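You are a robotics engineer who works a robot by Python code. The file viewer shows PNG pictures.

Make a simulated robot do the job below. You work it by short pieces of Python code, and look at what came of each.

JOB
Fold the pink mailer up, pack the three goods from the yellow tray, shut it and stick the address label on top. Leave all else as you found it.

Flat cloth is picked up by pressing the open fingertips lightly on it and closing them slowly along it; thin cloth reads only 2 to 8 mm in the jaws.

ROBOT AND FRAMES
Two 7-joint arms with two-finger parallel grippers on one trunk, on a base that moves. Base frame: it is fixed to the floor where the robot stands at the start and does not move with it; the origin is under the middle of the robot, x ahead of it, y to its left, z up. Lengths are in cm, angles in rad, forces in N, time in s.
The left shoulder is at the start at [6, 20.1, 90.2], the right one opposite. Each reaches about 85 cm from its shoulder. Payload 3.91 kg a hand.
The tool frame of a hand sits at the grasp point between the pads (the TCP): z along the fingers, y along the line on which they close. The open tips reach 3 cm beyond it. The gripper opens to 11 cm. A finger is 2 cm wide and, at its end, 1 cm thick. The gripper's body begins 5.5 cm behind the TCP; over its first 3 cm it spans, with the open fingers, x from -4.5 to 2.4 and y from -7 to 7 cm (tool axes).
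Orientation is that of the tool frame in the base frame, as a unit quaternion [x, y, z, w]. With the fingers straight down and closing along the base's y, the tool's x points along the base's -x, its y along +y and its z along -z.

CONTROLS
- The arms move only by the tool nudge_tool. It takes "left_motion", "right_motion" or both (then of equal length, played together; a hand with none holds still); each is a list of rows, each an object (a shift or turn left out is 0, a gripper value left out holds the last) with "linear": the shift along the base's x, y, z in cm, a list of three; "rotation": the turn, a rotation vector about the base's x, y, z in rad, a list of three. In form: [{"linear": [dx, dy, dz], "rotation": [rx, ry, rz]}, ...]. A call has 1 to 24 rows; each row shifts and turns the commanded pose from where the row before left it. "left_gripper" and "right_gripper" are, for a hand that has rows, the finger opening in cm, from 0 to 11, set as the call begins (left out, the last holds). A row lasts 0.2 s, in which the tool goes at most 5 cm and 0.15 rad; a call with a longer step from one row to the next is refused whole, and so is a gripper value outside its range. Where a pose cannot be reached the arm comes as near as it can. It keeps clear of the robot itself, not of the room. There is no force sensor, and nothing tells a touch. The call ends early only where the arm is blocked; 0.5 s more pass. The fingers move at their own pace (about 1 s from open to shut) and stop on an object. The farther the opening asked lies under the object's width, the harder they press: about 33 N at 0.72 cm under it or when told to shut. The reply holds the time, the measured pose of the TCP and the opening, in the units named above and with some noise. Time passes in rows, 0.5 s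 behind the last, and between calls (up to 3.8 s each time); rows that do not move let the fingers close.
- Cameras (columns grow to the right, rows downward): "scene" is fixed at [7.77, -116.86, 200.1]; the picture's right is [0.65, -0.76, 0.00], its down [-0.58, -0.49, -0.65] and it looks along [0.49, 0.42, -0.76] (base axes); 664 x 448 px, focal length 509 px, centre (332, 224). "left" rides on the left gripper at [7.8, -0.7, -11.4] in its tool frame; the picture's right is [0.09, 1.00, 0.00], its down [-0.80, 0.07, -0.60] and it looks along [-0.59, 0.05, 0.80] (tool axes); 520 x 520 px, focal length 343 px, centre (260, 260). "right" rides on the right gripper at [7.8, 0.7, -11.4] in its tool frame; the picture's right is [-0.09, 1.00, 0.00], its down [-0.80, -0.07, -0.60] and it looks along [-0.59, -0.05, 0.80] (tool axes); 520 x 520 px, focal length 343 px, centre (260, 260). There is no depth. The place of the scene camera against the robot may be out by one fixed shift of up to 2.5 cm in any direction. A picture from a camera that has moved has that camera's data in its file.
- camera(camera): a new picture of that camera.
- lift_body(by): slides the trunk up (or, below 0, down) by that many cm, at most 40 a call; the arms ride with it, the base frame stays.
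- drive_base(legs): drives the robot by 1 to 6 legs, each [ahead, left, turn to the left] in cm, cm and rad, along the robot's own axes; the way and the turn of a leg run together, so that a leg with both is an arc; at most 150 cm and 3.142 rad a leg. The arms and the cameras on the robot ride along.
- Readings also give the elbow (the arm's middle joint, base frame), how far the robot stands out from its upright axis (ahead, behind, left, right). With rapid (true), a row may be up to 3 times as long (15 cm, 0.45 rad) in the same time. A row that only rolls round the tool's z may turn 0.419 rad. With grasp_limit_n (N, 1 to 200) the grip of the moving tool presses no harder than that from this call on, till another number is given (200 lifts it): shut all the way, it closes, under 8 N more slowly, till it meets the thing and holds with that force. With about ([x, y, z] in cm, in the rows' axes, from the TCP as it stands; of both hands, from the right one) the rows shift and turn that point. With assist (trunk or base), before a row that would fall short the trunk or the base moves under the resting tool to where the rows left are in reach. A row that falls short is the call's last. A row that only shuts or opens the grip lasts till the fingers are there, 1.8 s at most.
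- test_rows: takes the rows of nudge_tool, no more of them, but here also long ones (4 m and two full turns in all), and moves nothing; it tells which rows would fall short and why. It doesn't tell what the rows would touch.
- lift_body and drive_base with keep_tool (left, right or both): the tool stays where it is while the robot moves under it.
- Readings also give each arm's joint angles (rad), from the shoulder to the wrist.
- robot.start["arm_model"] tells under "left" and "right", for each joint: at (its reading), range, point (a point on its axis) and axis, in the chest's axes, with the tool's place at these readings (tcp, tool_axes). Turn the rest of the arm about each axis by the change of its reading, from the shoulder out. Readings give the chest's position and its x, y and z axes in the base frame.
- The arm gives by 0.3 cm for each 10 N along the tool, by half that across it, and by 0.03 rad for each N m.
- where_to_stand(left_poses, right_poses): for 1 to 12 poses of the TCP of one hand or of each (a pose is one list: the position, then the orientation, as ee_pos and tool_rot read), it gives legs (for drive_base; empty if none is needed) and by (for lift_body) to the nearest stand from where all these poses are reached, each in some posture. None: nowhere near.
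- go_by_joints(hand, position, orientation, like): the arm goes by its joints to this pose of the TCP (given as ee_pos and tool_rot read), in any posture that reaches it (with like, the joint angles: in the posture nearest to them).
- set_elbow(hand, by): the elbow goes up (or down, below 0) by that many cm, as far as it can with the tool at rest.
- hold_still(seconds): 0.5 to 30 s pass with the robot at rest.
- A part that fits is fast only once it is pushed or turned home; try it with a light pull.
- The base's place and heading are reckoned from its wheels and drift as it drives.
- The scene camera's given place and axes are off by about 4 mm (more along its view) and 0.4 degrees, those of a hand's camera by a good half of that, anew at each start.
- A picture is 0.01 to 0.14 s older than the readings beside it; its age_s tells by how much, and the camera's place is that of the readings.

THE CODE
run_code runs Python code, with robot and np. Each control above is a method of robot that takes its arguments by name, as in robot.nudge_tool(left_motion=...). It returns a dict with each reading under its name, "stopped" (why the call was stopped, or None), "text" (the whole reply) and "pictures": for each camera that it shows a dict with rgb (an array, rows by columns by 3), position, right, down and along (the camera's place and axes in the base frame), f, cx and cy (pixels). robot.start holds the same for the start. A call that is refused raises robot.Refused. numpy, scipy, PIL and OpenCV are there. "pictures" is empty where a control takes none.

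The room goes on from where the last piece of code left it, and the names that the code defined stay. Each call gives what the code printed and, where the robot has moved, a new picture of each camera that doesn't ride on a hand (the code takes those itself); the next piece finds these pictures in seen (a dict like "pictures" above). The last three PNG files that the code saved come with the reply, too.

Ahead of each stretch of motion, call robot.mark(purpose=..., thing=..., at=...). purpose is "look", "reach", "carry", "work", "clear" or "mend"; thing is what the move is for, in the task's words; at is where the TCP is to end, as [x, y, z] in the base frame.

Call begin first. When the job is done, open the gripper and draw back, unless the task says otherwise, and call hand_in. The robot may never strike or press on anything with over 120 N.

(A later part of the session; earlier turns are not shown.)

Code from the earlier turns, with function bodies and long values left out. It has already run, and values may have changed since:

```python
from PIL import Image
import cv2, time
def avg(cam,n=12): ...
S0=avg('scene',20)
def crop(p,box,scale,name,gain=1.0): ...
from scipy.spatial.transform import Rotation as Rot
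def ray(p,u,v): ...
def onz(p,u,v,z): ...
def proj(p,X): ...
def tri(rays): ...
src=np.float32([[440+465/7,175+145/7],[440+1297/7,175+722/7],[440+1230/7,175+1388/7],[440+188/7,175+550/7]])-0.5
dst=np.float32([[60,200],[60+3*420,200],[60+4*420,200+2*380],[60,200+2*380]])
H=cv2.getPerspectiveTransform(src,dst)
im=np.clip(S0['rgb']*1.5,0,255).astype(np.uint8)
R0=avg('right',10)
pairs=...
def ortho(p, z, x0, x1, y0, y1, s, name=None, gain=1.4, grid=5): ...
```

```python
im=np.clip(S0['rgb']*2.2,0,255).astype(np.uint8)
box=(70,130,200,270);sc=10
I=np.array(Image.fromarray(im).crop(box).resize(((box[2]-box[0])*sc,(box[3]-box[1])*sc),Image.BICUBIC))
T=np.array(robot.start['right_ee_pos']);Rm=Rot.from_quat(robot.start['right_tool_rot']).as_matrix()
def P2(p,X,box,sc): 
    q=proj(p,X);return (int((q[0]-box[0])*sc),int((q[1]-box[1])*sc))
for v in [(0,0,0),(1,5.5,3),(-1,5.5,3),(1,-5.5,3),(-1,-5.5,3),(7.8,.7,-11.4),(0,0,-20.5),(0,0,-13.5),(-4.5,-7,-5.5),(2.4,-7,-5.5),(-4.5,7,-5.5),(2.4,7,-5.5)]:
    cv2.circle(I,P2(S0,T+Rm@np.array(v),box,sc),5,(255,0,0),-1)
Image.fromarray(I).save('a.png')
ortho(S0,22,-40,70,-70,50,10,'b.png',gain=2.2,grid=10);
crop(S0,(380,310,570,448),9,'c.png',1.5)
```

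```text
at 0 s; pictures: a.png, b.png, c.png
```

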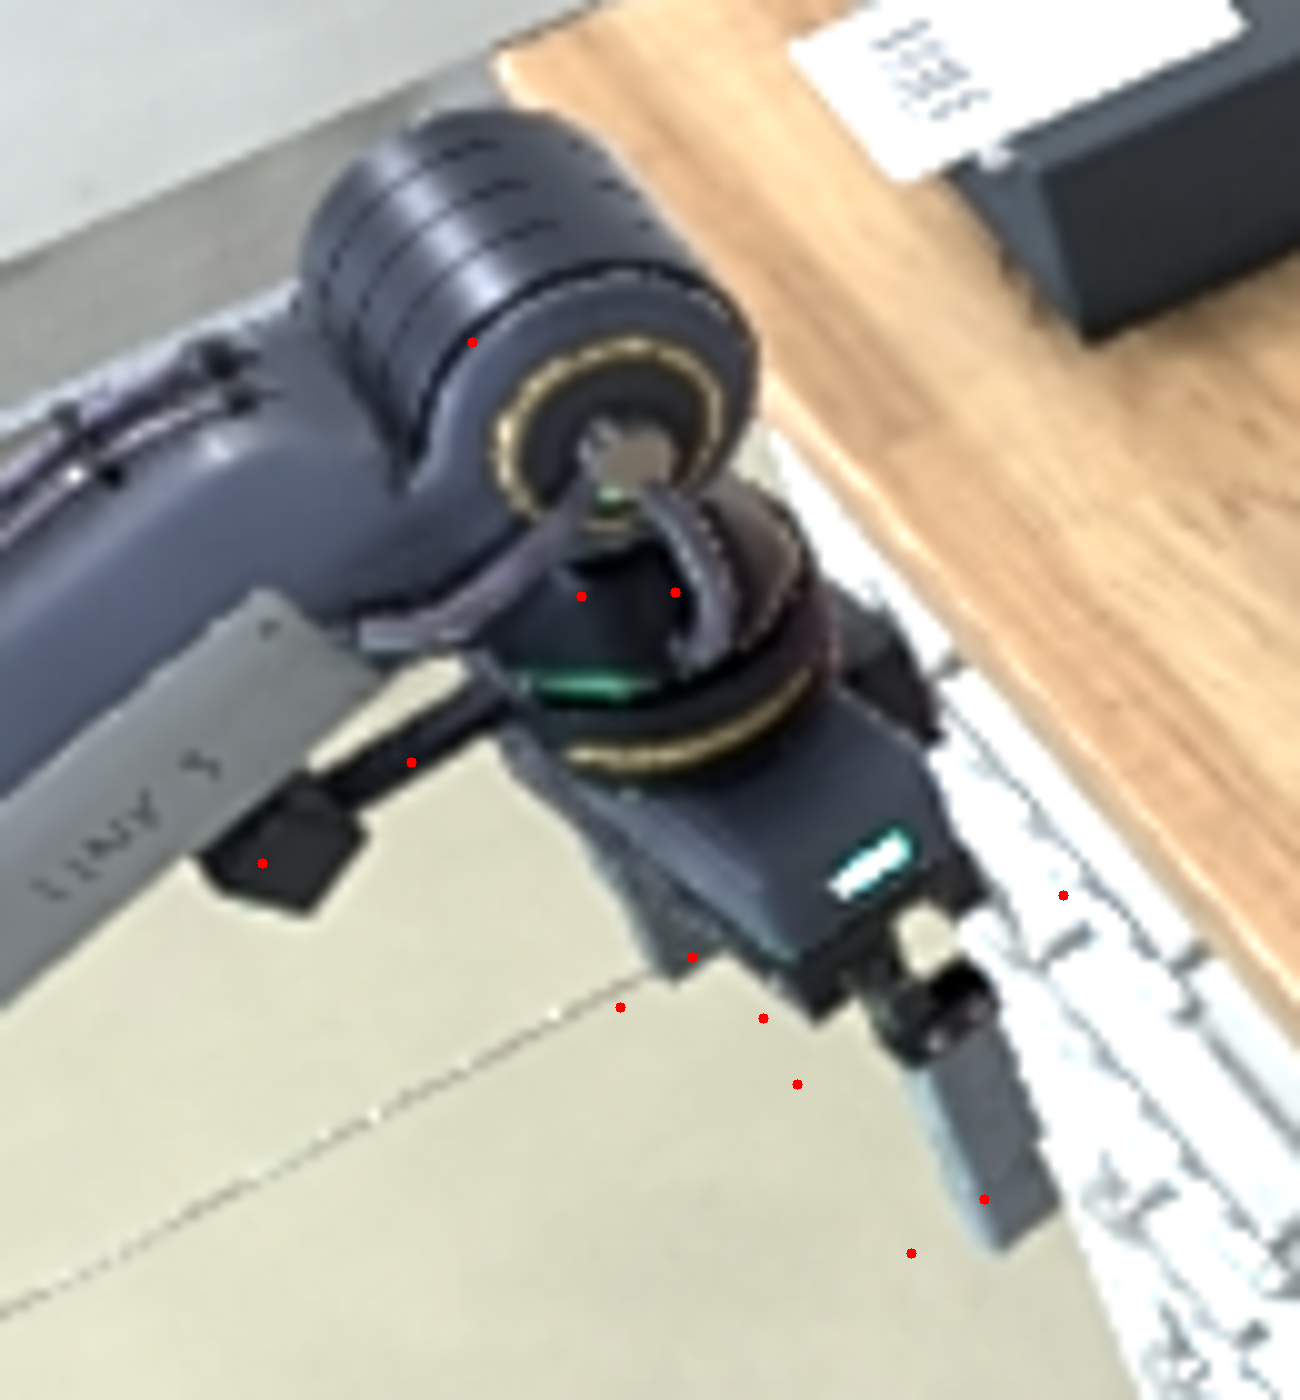

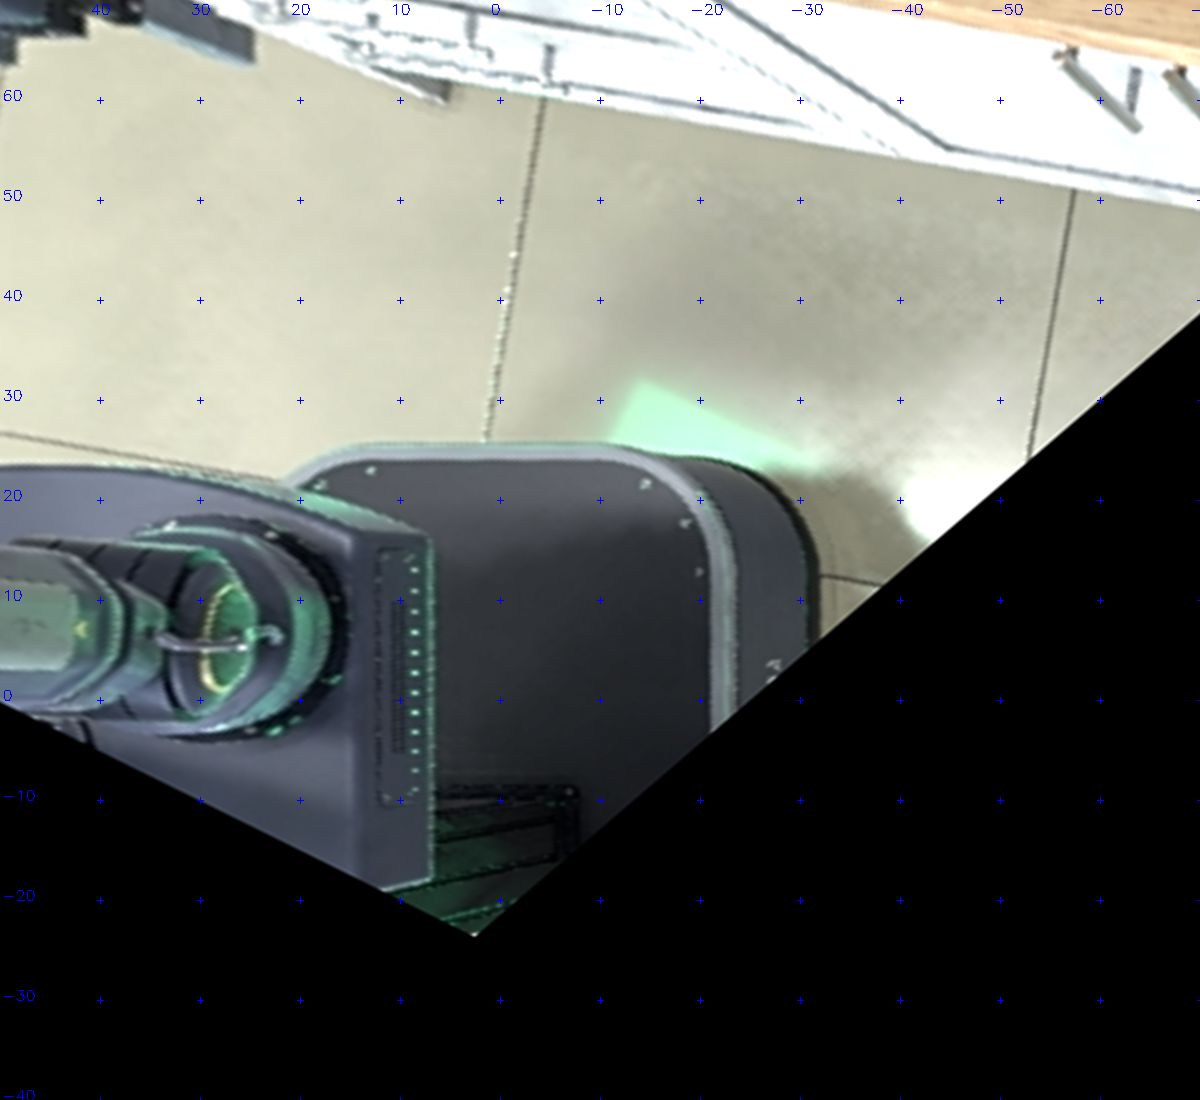

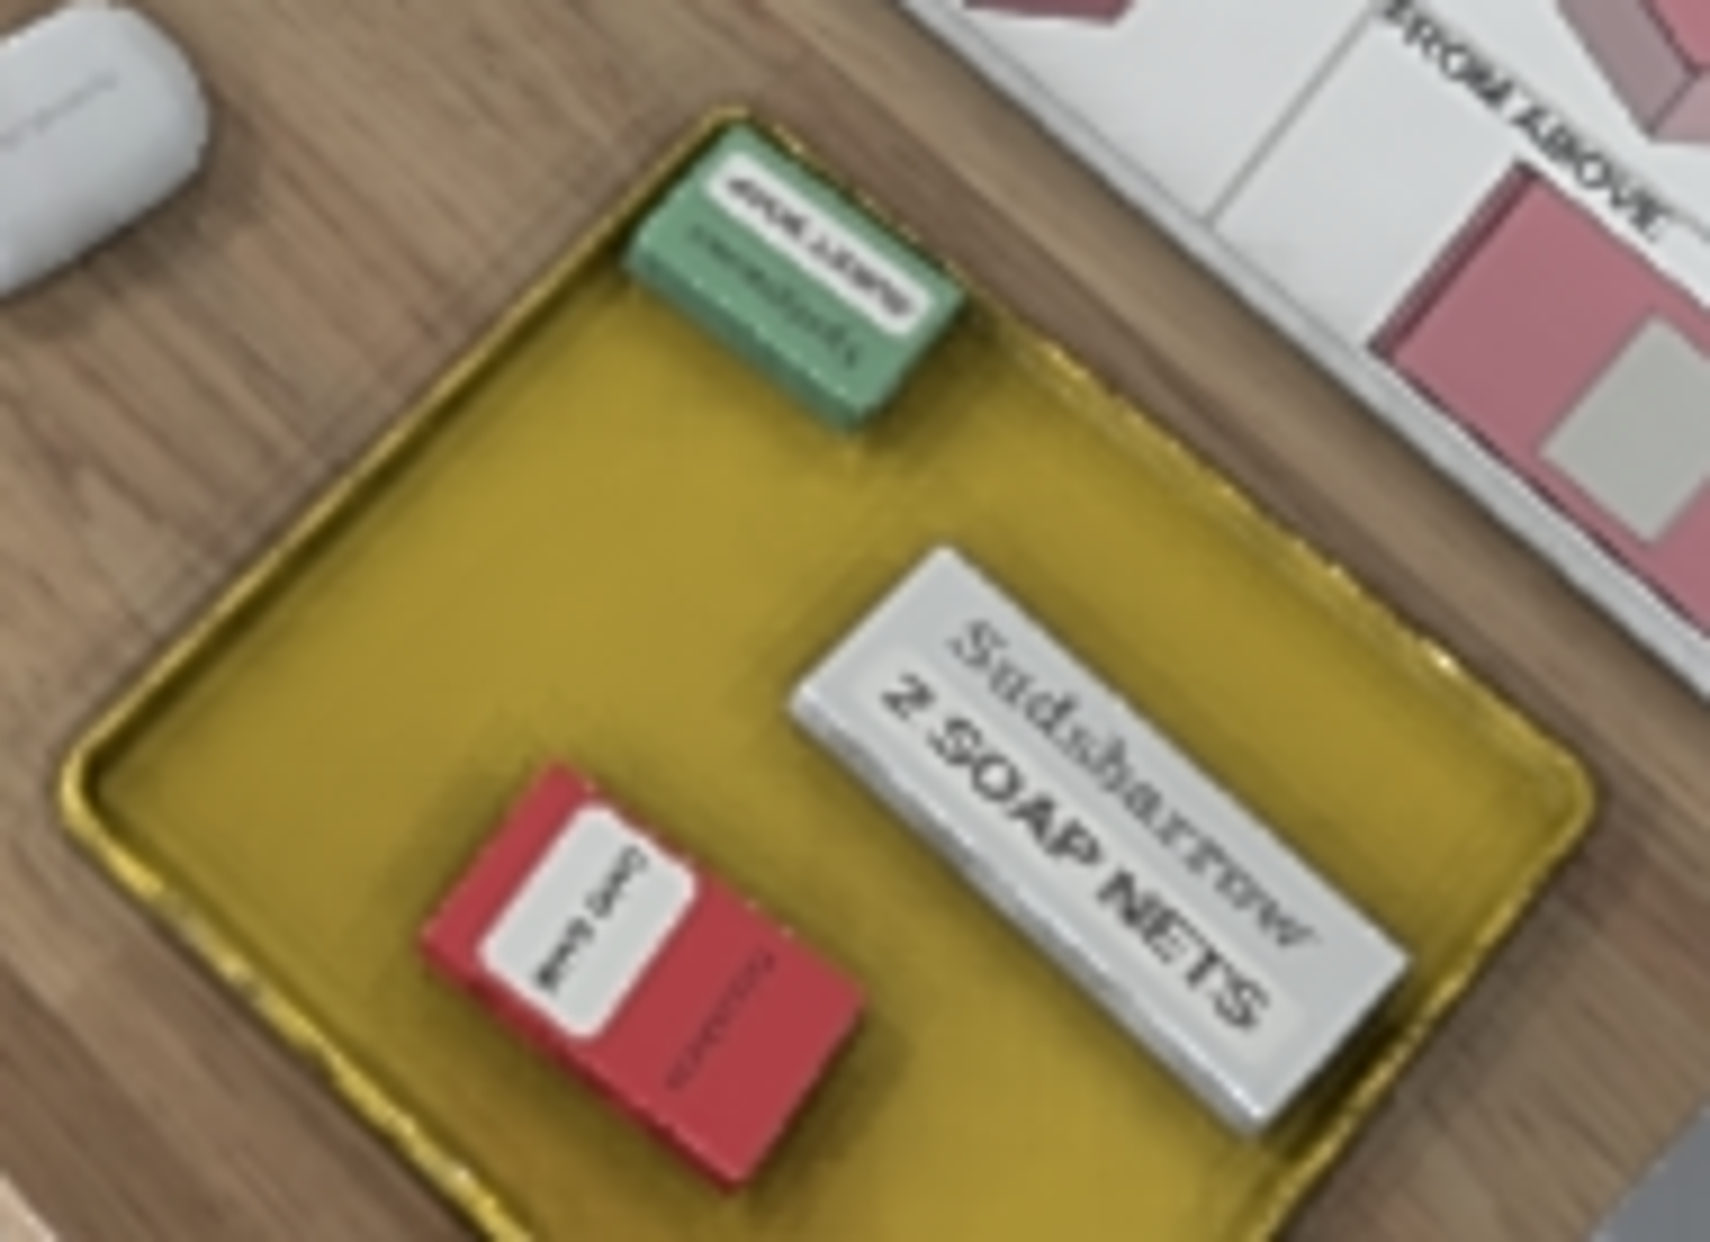

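```python
AM=robot.start['arm_model']
def fk(hand,q,full=False):
    m=AM[hand];R=np.eye(3);t=np.zeros(3);pts=[];axs=[]
    for i in range(7):
        a=np.array(m['axis'][i]);a=a/np.linalg.norm(a);p=np.array(m['point'][i])
        pts.append(R@p+t);axs.append(R@a)
        Ri=Rot.from_rotvec(a*(q[i]-m['at'][i])).as_matrix()
        t=t+R@(p-Ri@p);R=R@Ri
    T=R@np.array(m['tcp'])+t;Rt=R@np.array(m['tool_axes']).T
    return (T,Rt,np.array(pts),np.array(axs)) if full else (T,Rt)
def ik(hand,T,Rt,q0,chestp,chestR,it=80):
    T=chestR.T@(np.array(T)-chestp);Rt=chestR.T@Rt
    q=np.array(q0,float);rg=np.array(AM[hand]['range'])
    for k in range(it):
        p,R,pts,axs=fk(hand,q,True)
        e=np.r_[T-p,20*Rot.from_matrix(Rt@R.T).as_rotvec()]
        if np.linalg.norm(e)<0.02:break
        J=np.r_[np.cross(axs,p-pts).T,20*axs.T]
        free=np.ones(7)
        for _ in range(3):
            Jf=J*free
            dq=Jf.T@np.linalg.solve(Jf@Jf.T+1.0*np.eye(6),e)
            hit=((q<=rg[:,0]+.031)&(dq<0))|((q>=rg[:,1]-.031)&(dq>0))
            if not hit.any():break
            free[hit]=0
        dq*=min(1,0.25/max(abs(dq).max(),1e-9))
        q=np.clip(q+dq,rg[:,0]+.03,rg[:,1]-.03)
    return q,np.linalg.norm(e)
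RD=np.array([[-1,0,0],[0,1,0],[0,0,-1.]]).T
def Rz(a):return Rot.from_rotvec([0,0,a]).as_matrix()
def Ry(a):return Rot.from_rotvec([0,a,0]).as_matrix()
def Rx(a):return Rot.from_rotvec([a,0,0]).as_matrix()
D=np.pi/180
# robot-relative tests: box centre 49.5 ahead
for cz in [100,106,112]:
  print('chest',cz)
  for nm,T,Rt in [('floor',(49.5,-6,93),RD),('front yaw90',(37,-3,93),Rz(90*D)@RD),('front yaw-90',(37,-3,93),Rz(-90*D)@RD),('side',(49.5,-22,93),RD),('high',(49.5,-10,112),RD),('tuck',(79,-8,92.5),Ry(-40*D)@RD),('dust',(72,-14,92.5),Ry(-30*D)@RD),('roll45',(49.5,-10,98),Rx(45*D)@RD),('horiz',(55,-18,100),Rx(90*D)@RD)]:
    q,e=ik('right',T,Rt,AM['right']['at'],np.array([0,0,cz]),np.eye(3))
    print('  ',nm,round(e,2),q.round(2))
# lamp shade ray
for z in [120,130,140]: print(onz(S0,198,33,z).round(1))
```

```text
chest 100
   floor 0.0 [-0.26  0.71  0.19  1.49 -0.49  1.15  0.67]
   front yaw90 0.0 [-0.31  0.52  0.35  1.9  -0.53  1.04 -0.59]
   front yaw-90 0.0 [-0.41  0.51  0.23  1.9  -0.47  1.01  2.49]
   side 0.01 [-0.02  0.52  0.06  1.59 -0.43  1.1   0.29]
   high 0.0 [-0.3   0.54  0.26  1.11 -0.43  1.68  0.52]
   tuck 0.0 [-0.23  1.21  0.02  0.64 -0.67  0.74  0.47]
   dust 0.01 [-0.15  0.96  0.02  1.   -0.6   0.77  0.41]
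   roll45 0.0 [ 0.09  0.53  0.14  1.59  0.42  1.06 -0.19]
   horiz 0.0 [ 0.41  0.85  0.12  1.27  1.03  1.61 -0.6 ]
chest 106
   floor 0.0 [-0.25  0.79  0.15  1.55 -0.52  1.    0.69]
   front yaw90 0.02 [-0.31  0.64  0.3   1.96 -0.63  0.87 -0.52]
   front yaw-90 0.0 [-0.42  0.62  0.15  1.96 -0.53  0.83  2.54]
   side 0.0 [-0.    0.62  0.02  1.65 -0.46  0.94  0.31]
   high 0.0 [-0.26  0.54  0.23  1.29 -0.43  1.5   0.54]
   tuck 0.01 [-0.21  1.27 -0.03  0.69 -0.68  0.62  0.53]
   dust 0.0 [-0.14  1.04 -0.02  1.05 -0.61  0.64  0.46]
   roll45 0.0 [ 0.15  0.62  0.14  1.64  0.44  0.94 -0.3 ]
   horiz 0.0 [ 0.44  0.97  0.12  1.25  0.99  1.59 -0.7 ]
chest 112
   floor 0.01 [-0.24  0.9   0.1   1.58 -0.56  0.86  0.72]
   front yaw90 0.01 [-0.32  0.78  0.22  1.99 -0.75  0.71 -0.43]
   front yaw-90 0.02 [-0.45  0.77  0.05  1.99 -0.59  0.65  2.58]
   side 0.0 [ 0.02  0.73 -0.02  1.67 -0.49  0.79  0.33]
   high 0.01 [-0.23  0.57  0.21  1.43 -0.45  1.32  0.56]
   tuck 0.0 [-0.19  1.37 -0.07  0.68 -0.69  0.52  0.58]
   dust 0.0 [-0.12  1.14 -0.07  1.05 -0.62  0.53  0.49]
   roll45 0.0 [ 0.2   0.75  0.16  1.66  0.45  0.83 -0.41]
   horiz 0.01 [ 0.47  1.1   0.12  1.19  0.96  1.58 -0.77]
[ 91.4   9.  120. ]
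[ 81.   -6.7 130. ]
[ 70.6 -22.4 140. ]
at 0 s; pictures: none, as the robot has not moved
```

```python
ST={}
def upd(r):
    global ST
    for k,v in r.items():
        if k not in('pictures',): ST[k]=v
    return r
upd(robot.start)
def leg_to(x,y,h):
    x0,y0,h0=ST['robot x, y, heading']
    d=Rz(-h0)[:2,:2]@np.array([x-x0,y-y0]);th=h-h0
    if abs(th)<1e-4: return [float(d[0]),float(d[1]),0.]
    V=np.array([[np.sin(th),-(1-np.cos(th))],[1-np.cos(th),np.sin(th)]])/th
    a=np.linalg.solve(V,d);return [float(a[0]),float(a[1]),float(th)]
robot.mark(purpose='reach',thing='pink mailer',at=[39,-81,125])
r=upd(robot.lift_body(by=13));print(r['stopped'])
r=upd(robot.drive_base(legs=[leg_to(15.7,-35.2,-0.30)]));print(r['text'])
L1=avg('left',10);R1=avg('right',10);S1=avg('scene',10)
crop(L1,(0,0,520,330),3.4,'a.png',1.1);crop(R1,(0,0,520,330),3.4,'b.png',1.2)
```

```text
None
time_s: 4.9
left_ee_pos: [55.93, -14.61, 126.54]
left_tool_rot: [0.144, 0.99, 0.0, -0.001]
left_grip_width: 11.01
left_joint angles: [-0.145, -0.079, 0.03, 1.281, -0.374, 1.977, 0.031]
left_elbow: [28.84, -5.57, 134.61]
right_ee_pos: [40.09, -81.42, 125.0]
right_tool_rot: [0.146, 0.989, 0.0, -0.001]
right_grip_width: 11.01
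right_joint angles: [0.058, 0.035, -0.002, 1.143, -0.372, 1.92, -0.195]
right_elbow: [13.88, -67.38, 135.16]
trunk travel left (down, up): [-47.6, 11.4]
robot x, y, heading: [16.31, -35.18, -0.294]
stands out: [40.6, 28.7, 38.4, 44.5]
chest position: [16.35, -35.27, 103.22]
chest axes: [[0.958, -0.2866, -0.0011], [0.2866, 0.958, 0.0002], [0.001, -0.0005, 1.0]]
at 5 s; pictures: scene, a.png, b.png
```

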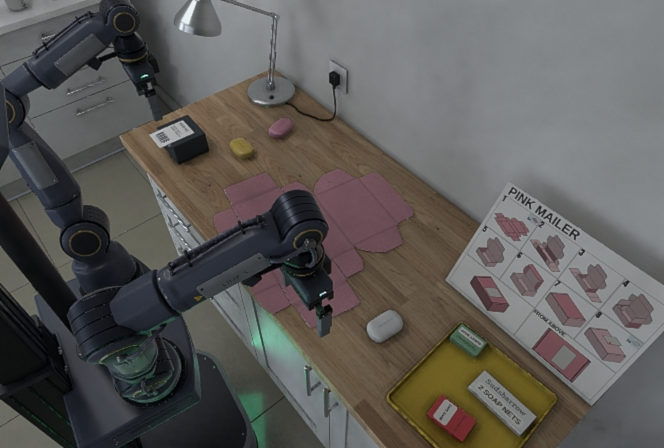

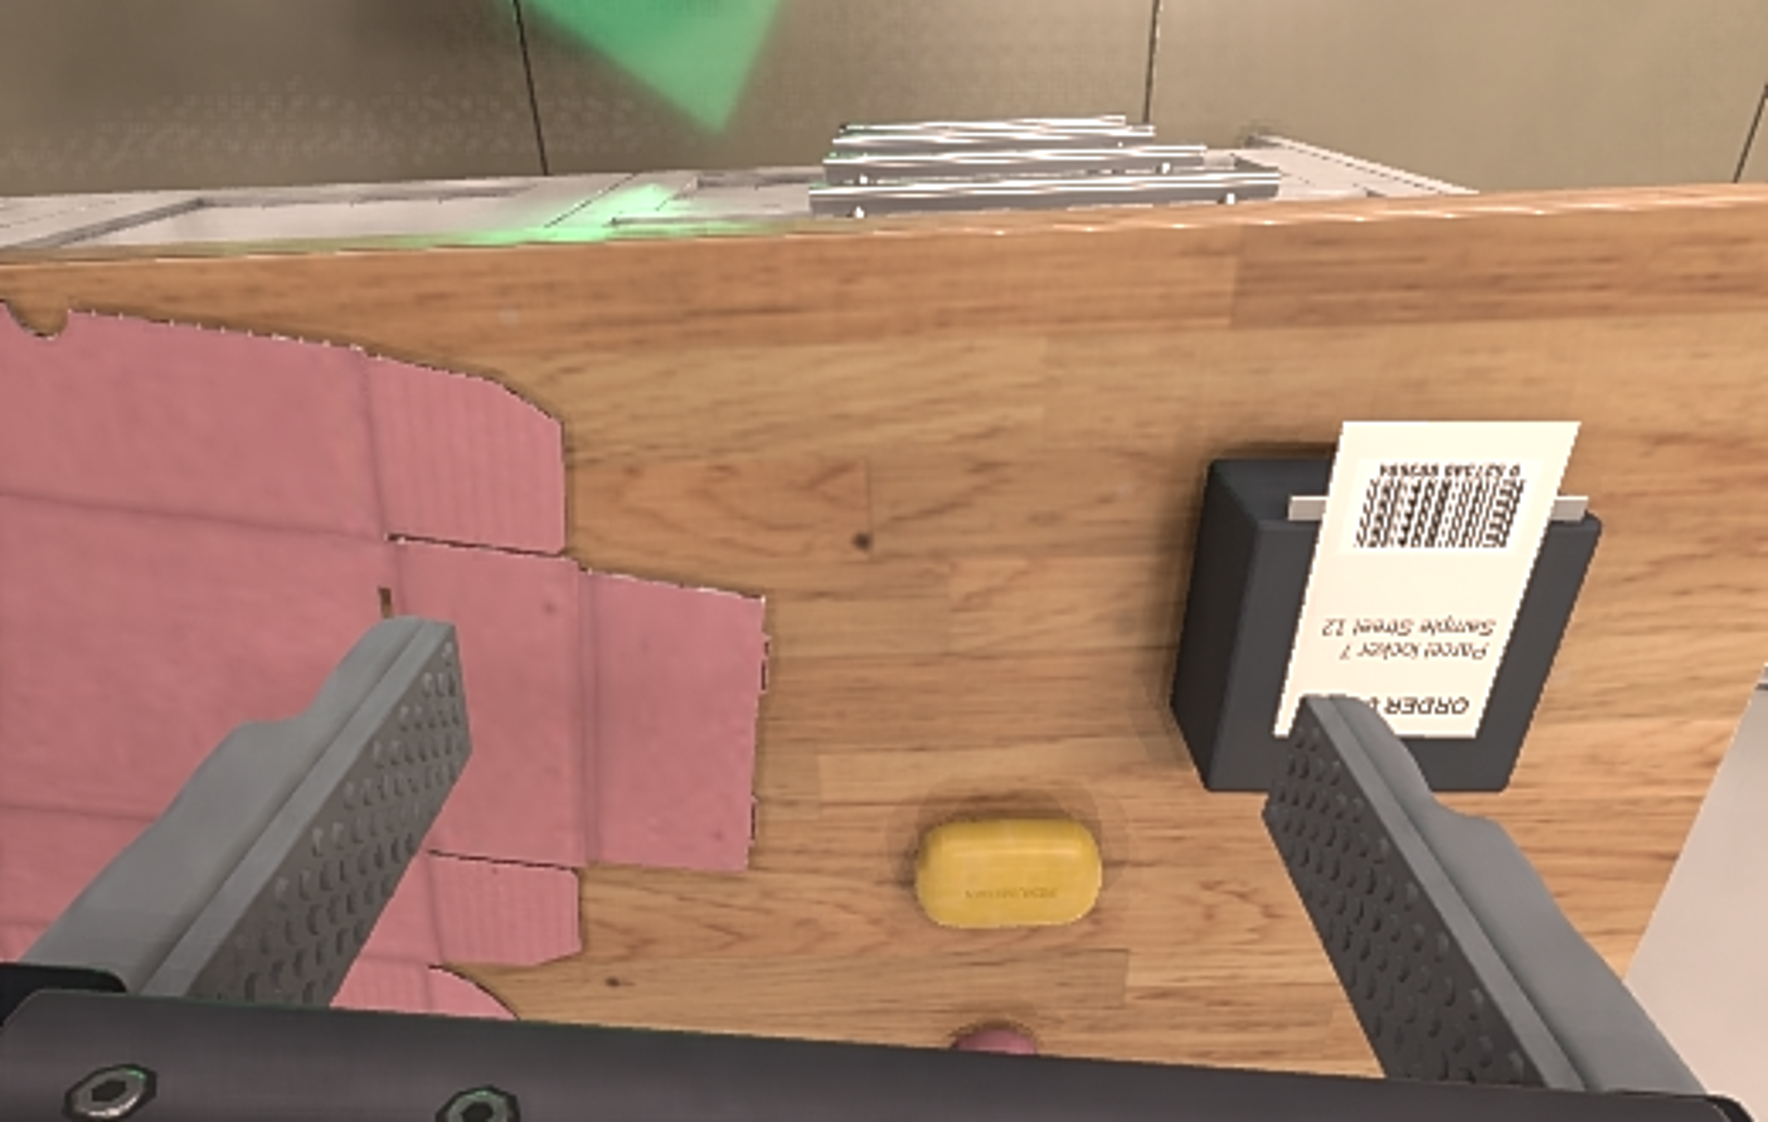

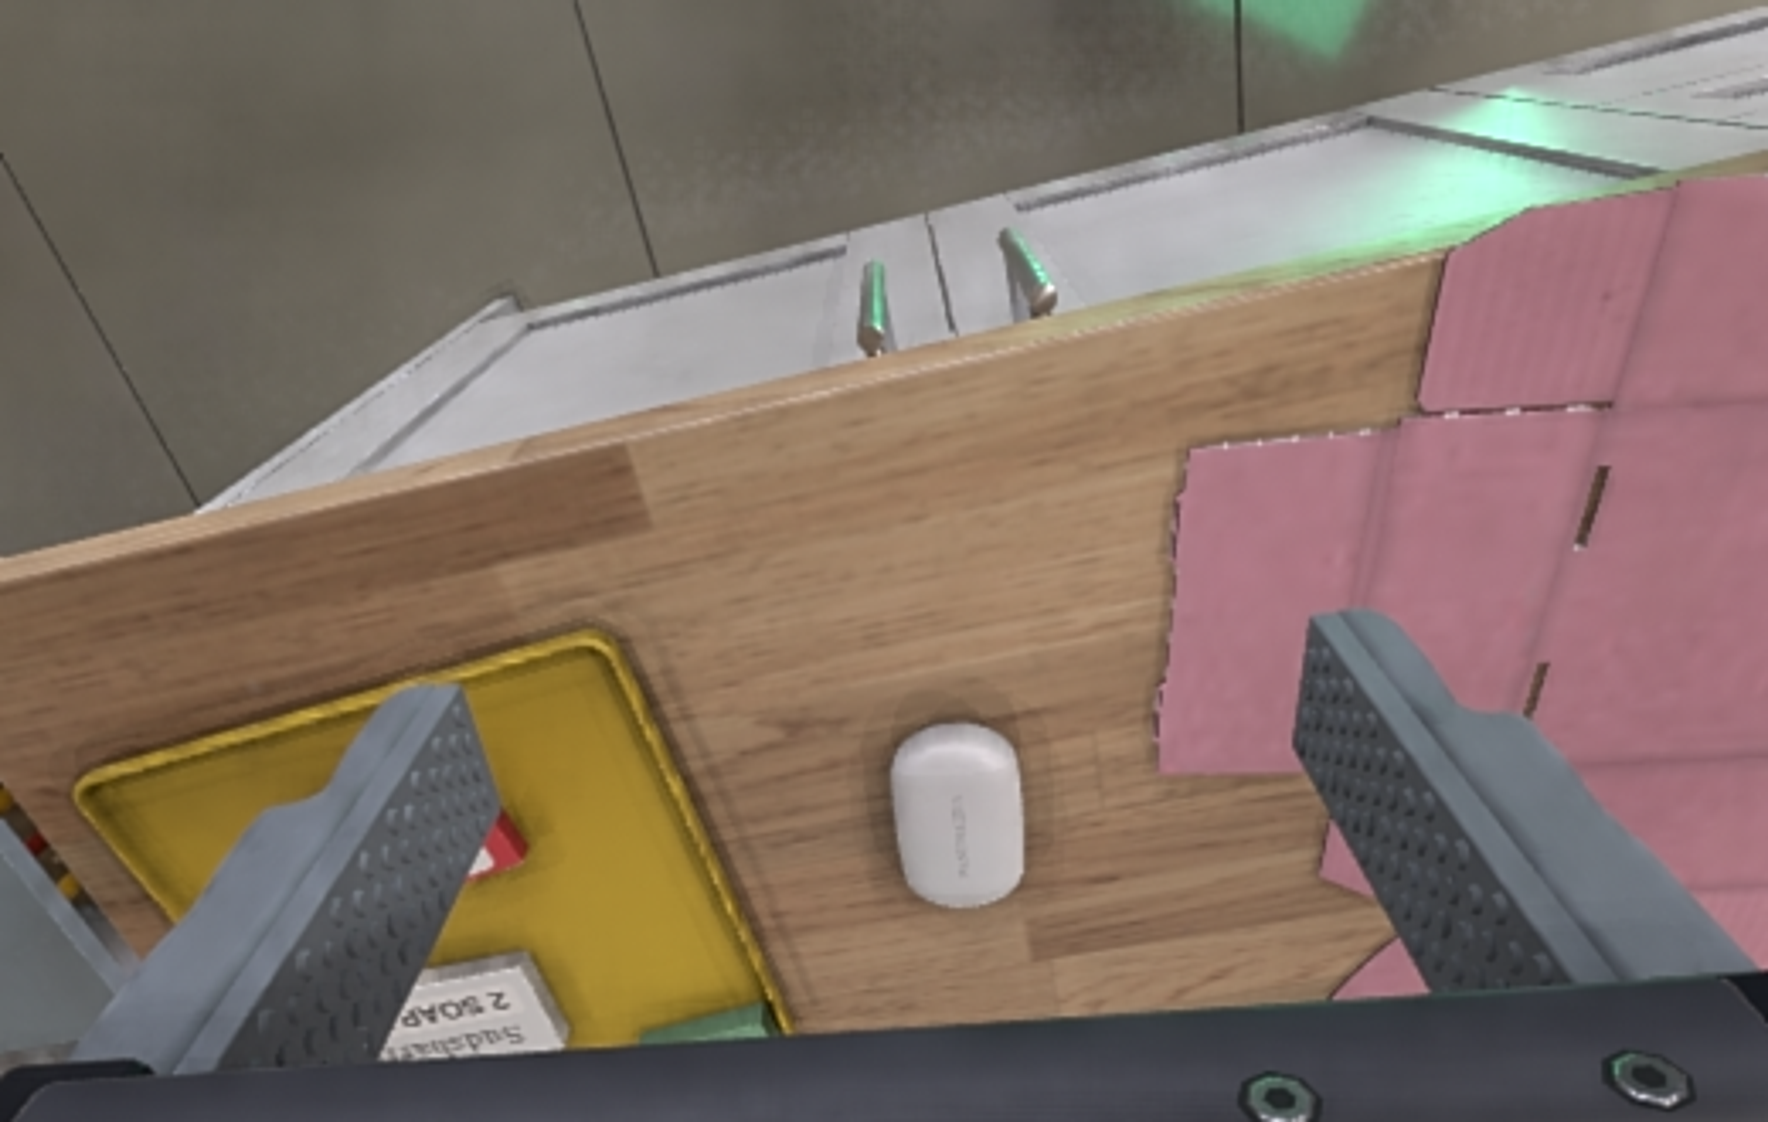

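```python
a=ortho(L1,90,42,92,-85,-15,24,'a.png',1.1)
b=ortho(R1,90,42,92,-85,-15,24,'b.png',1.2)
c=ortho(S0,90,42,92,-85,-15,24,'c.png',1.5)
```

```text
at 5 s; pictures: a.png, b.png, c.png
```

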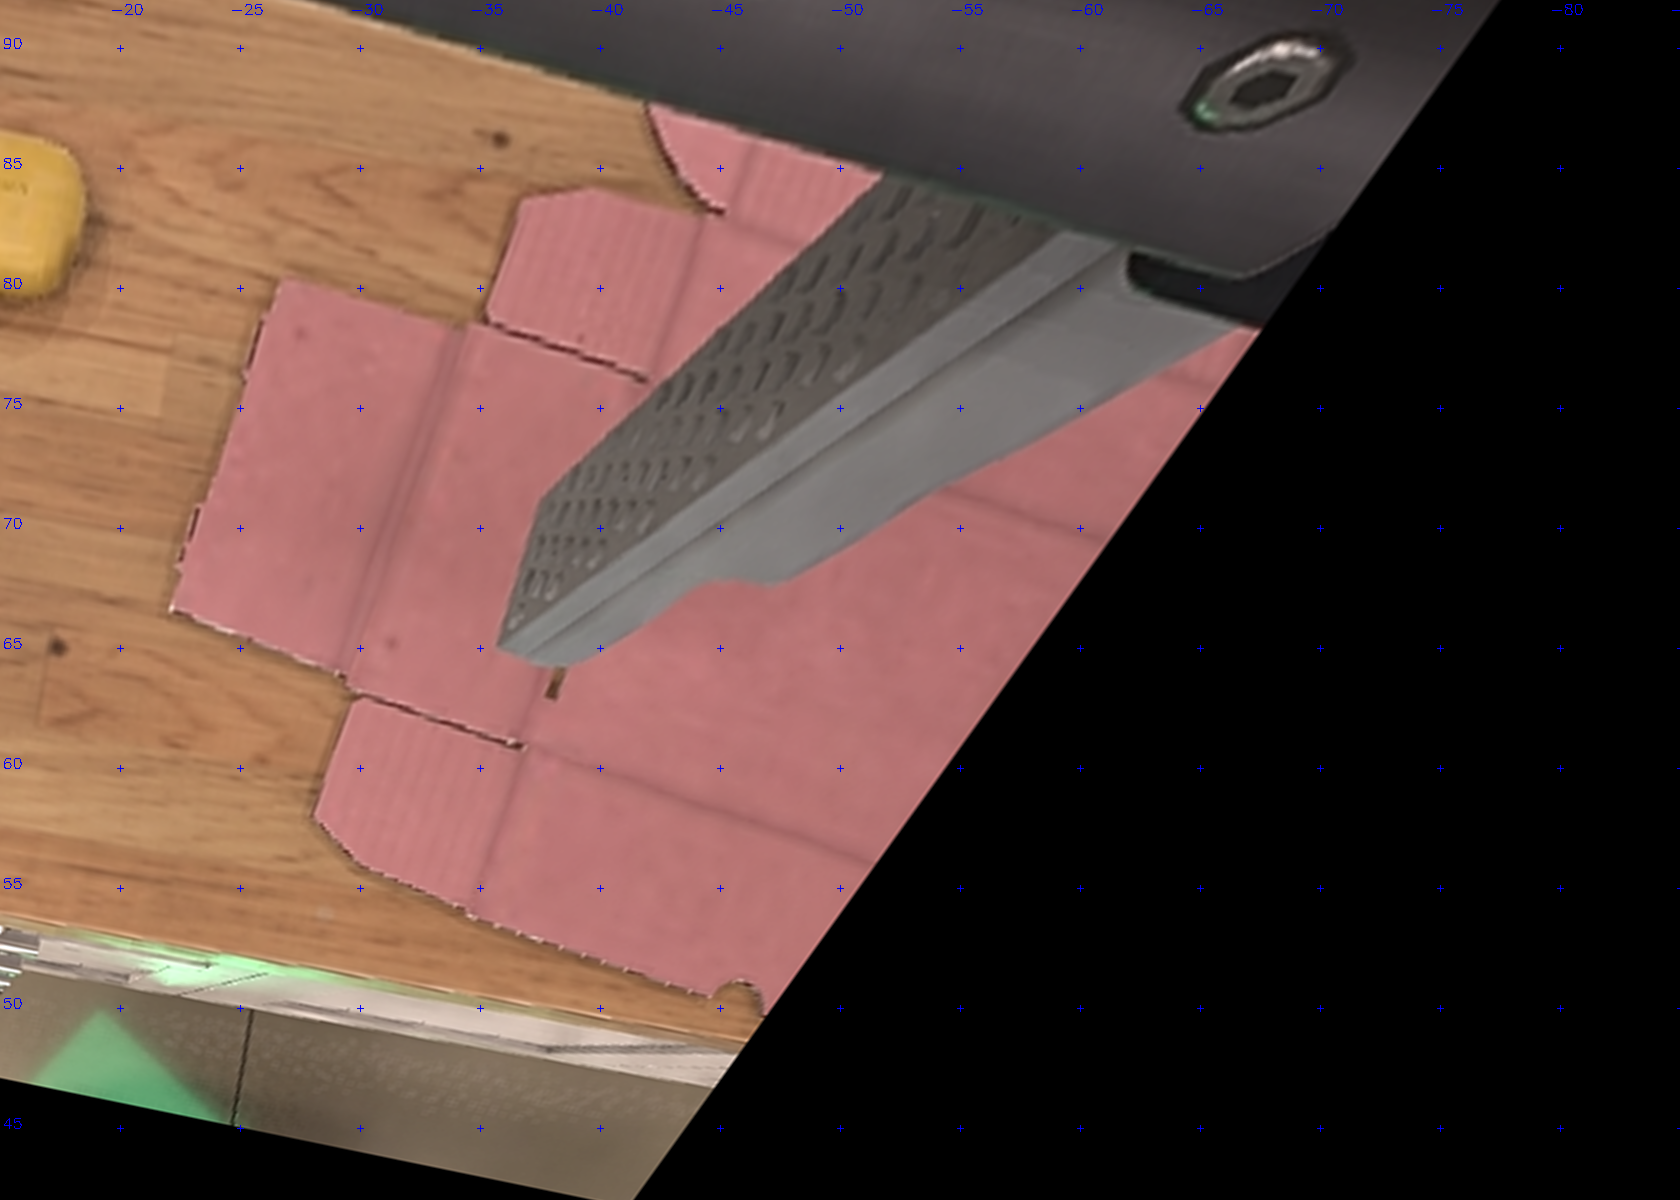

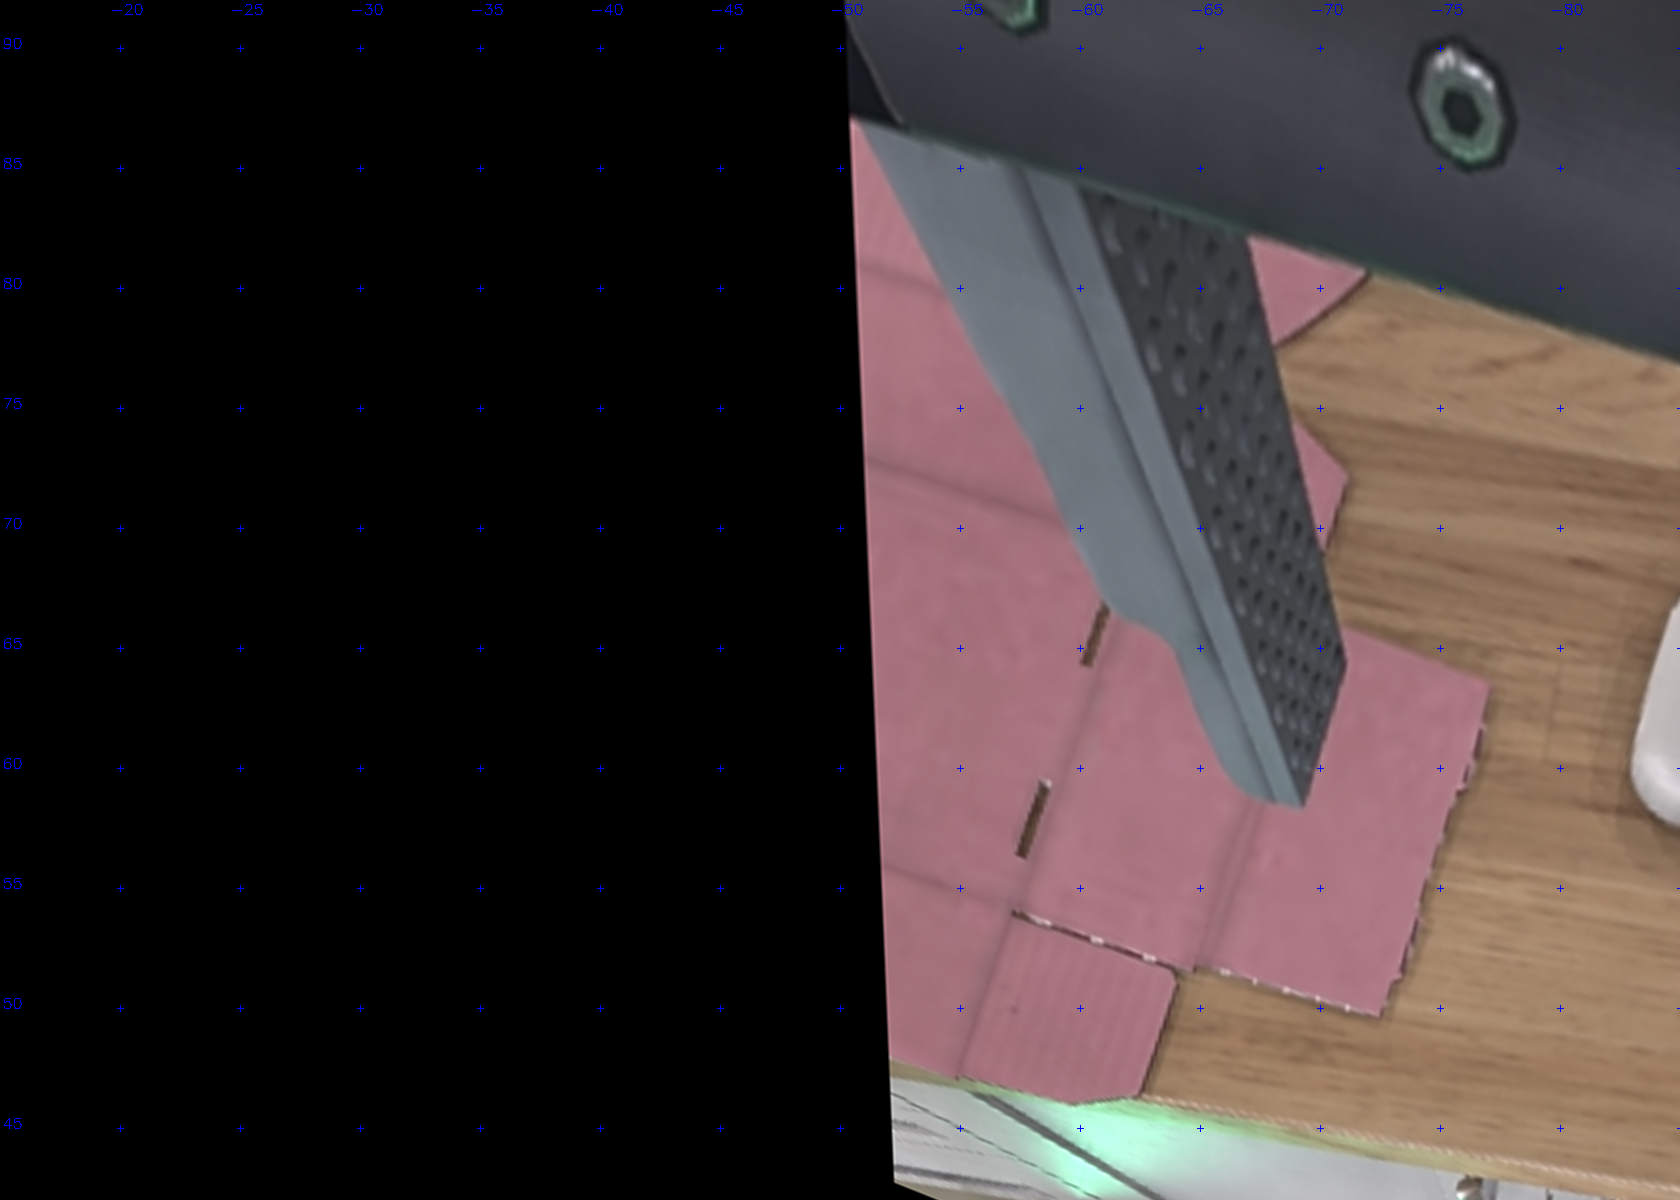

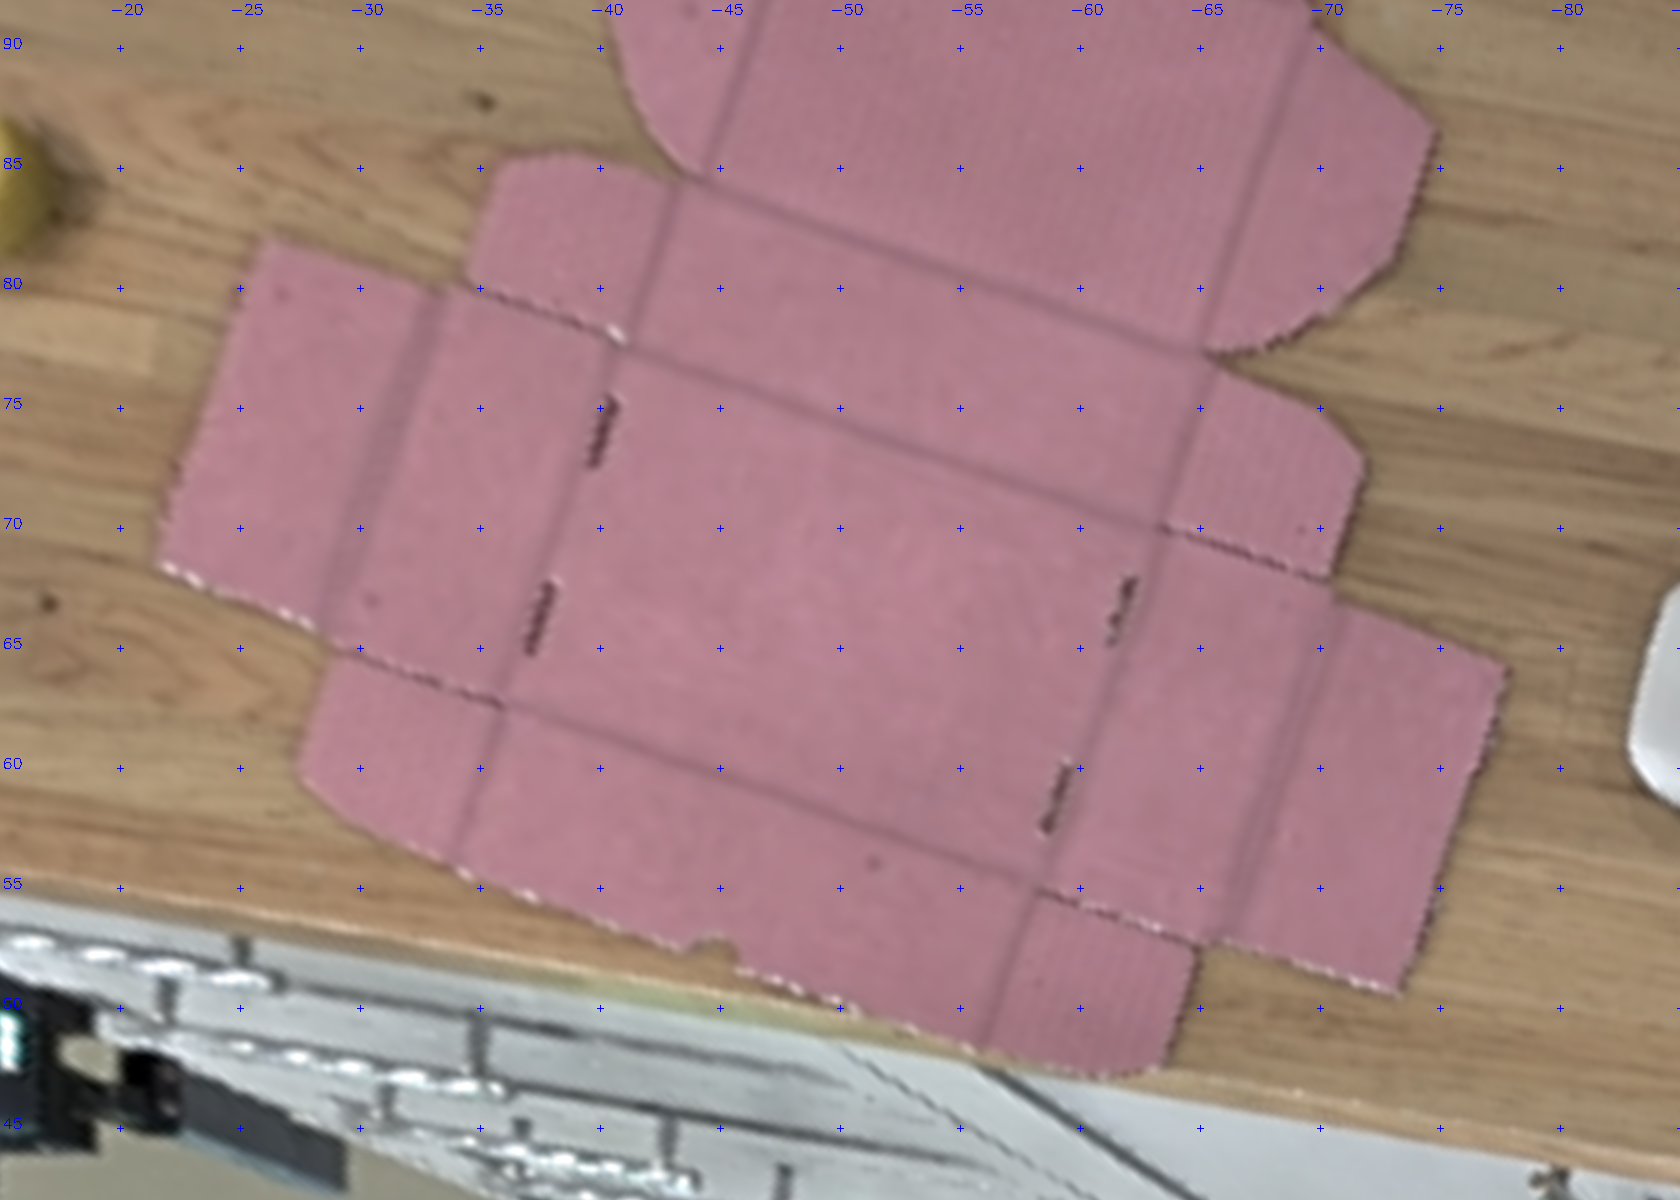

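```python
from scipy.optimize import least_squares
CAL={'scene':np.zeros(6),'left':np.zeros(6),'right':np.zeros(6)}
def cc(p,cam,c=None):
    c=CAL[cam] if c is None else c
    if 'raw' in p: p=p['raw']
    A=np.stack([p['right'],p['down'],p['along']],1)
    U,_,Vt=np.linalg.svd(A);A=U@Vt
    A2=A@Rot.from_rotvec(c[3:]).as_matrix()
    q=dict(p);q['raw']=p;q['position']=p['position']+A@c[:3];q['right'],q['down'],q['along']=A2.T
    return q
def o2w(px,py,x1=92,y1=-15,s=24,z=90): return np.array([x1-py/s,y1-px/s,z])
seedsL=[((57,647),(48,603)),((500,139),(485,102)),((391,643),(372,601)),((300,333),(281,294)),((172,607),(158,566)),((283,278),(265,234)),((524,747),(505,707)),((648,380),(625,339)),((552,697),(531,655)),((314,818),(298,776)),((738,982),(715,938)),((485,318),(466,277))]
seedsR=[((1013,913),(1037,889)),((1021,856),(1046,832)),((1045,783),(1068,762)),((1086,665),(1111,646)),((1176,975),(1198,948)),((1381,1016),(1399,993)),((1491,684),(1508,668)),((1349,478),(1366,460)),((1013,1009),(1037,983)),((1141,1096),(1164,1068))]
OBS=[]
for P,cam,sd in[(L1,'left',seedsL),(R1,'right',seedsR)]:
    for h,s in sd: OBS.append([(P,cam,proj(P,o2w(*h))),(S0,'scene',proj(S0,o2w(*s)))])
# finger tips in hand cameras (tool frame points)
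TIP=[(L1,'left',[((1,-5.5,3),(454,627)),((-1,-5.5,3),(471,745)),((1,5.5,3),(1305,697)),((-1,5.5,3),(1263,812))]),(R1,'right',[((1,-5.5,3),(460,686)),((-1,-5.5,3),(502,808)),((1,5.5,3),(1309,617)),((-1,5.5,3),(1294,743))])]
POSE1={h:(np.array(ST[h+'_ee_pos']),Rot.from_quat(ST[h+'_tool_rot']).as_matrix()) for h in['left','right']}
for P,cam,l in TIP:
    T,Rm=POSE1[cam]
    for v,uv in l: print(cam,v,(proj(P,T+Rm@np.array(v))*3.4).round(0),uv)
crop(S1,(300,290,350,345),20,'a.png',1.8);crop(S1,(125,75,175,130),20,'b.png',1.8)
for h,box in[('right',(300,290)),('left',(125,75))]:
    T,Rm=POSE1[h]
    for v in[(1,-6.5,3),(-1,-6.5,3),(1,6.5,3),(-1,6.5,3)]: print(h,v,((proj(S1,T+Rm@np.array(v))-box)*20).round(0))
```

```text
left (1, -5.5, 3) [471. 635.] (454, 627)
left (-1, -5.5, 3) [488. 767.] (471, 745)
left (1, 5.5, 3) [1293.  700.] (1305, 697)
left (-1, 5.5, 3) [1253.  823.] (1263, 812)
right (1, -5.5, 3) [479. 679.] (460, 686)
right (-1, -5.5, 3) [519. 803.] (502, 808)
right (1, 5.5, 3) [1295.  613.] (1309, 617)
right (-1, 5.5, 3) [1278.  745.] (1294, 743)
right (1, -6.5, 3) [266. 950.]
right (-1, -6.5, 3) [466. 836.]
right (1, 6.5, 3) [-467. -130.]
right (-1, 6.5, 3) [-277. -227.]
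left (1, -6.5, 3) [489. 971.]
left (-1, -6.5, 3) [650. 914.]
left (1, 6.5, 3) [133. 424.]
left (-1, 6.5, 3) [287. 374.]
at 5 s; pictures: a.png, b.png
```

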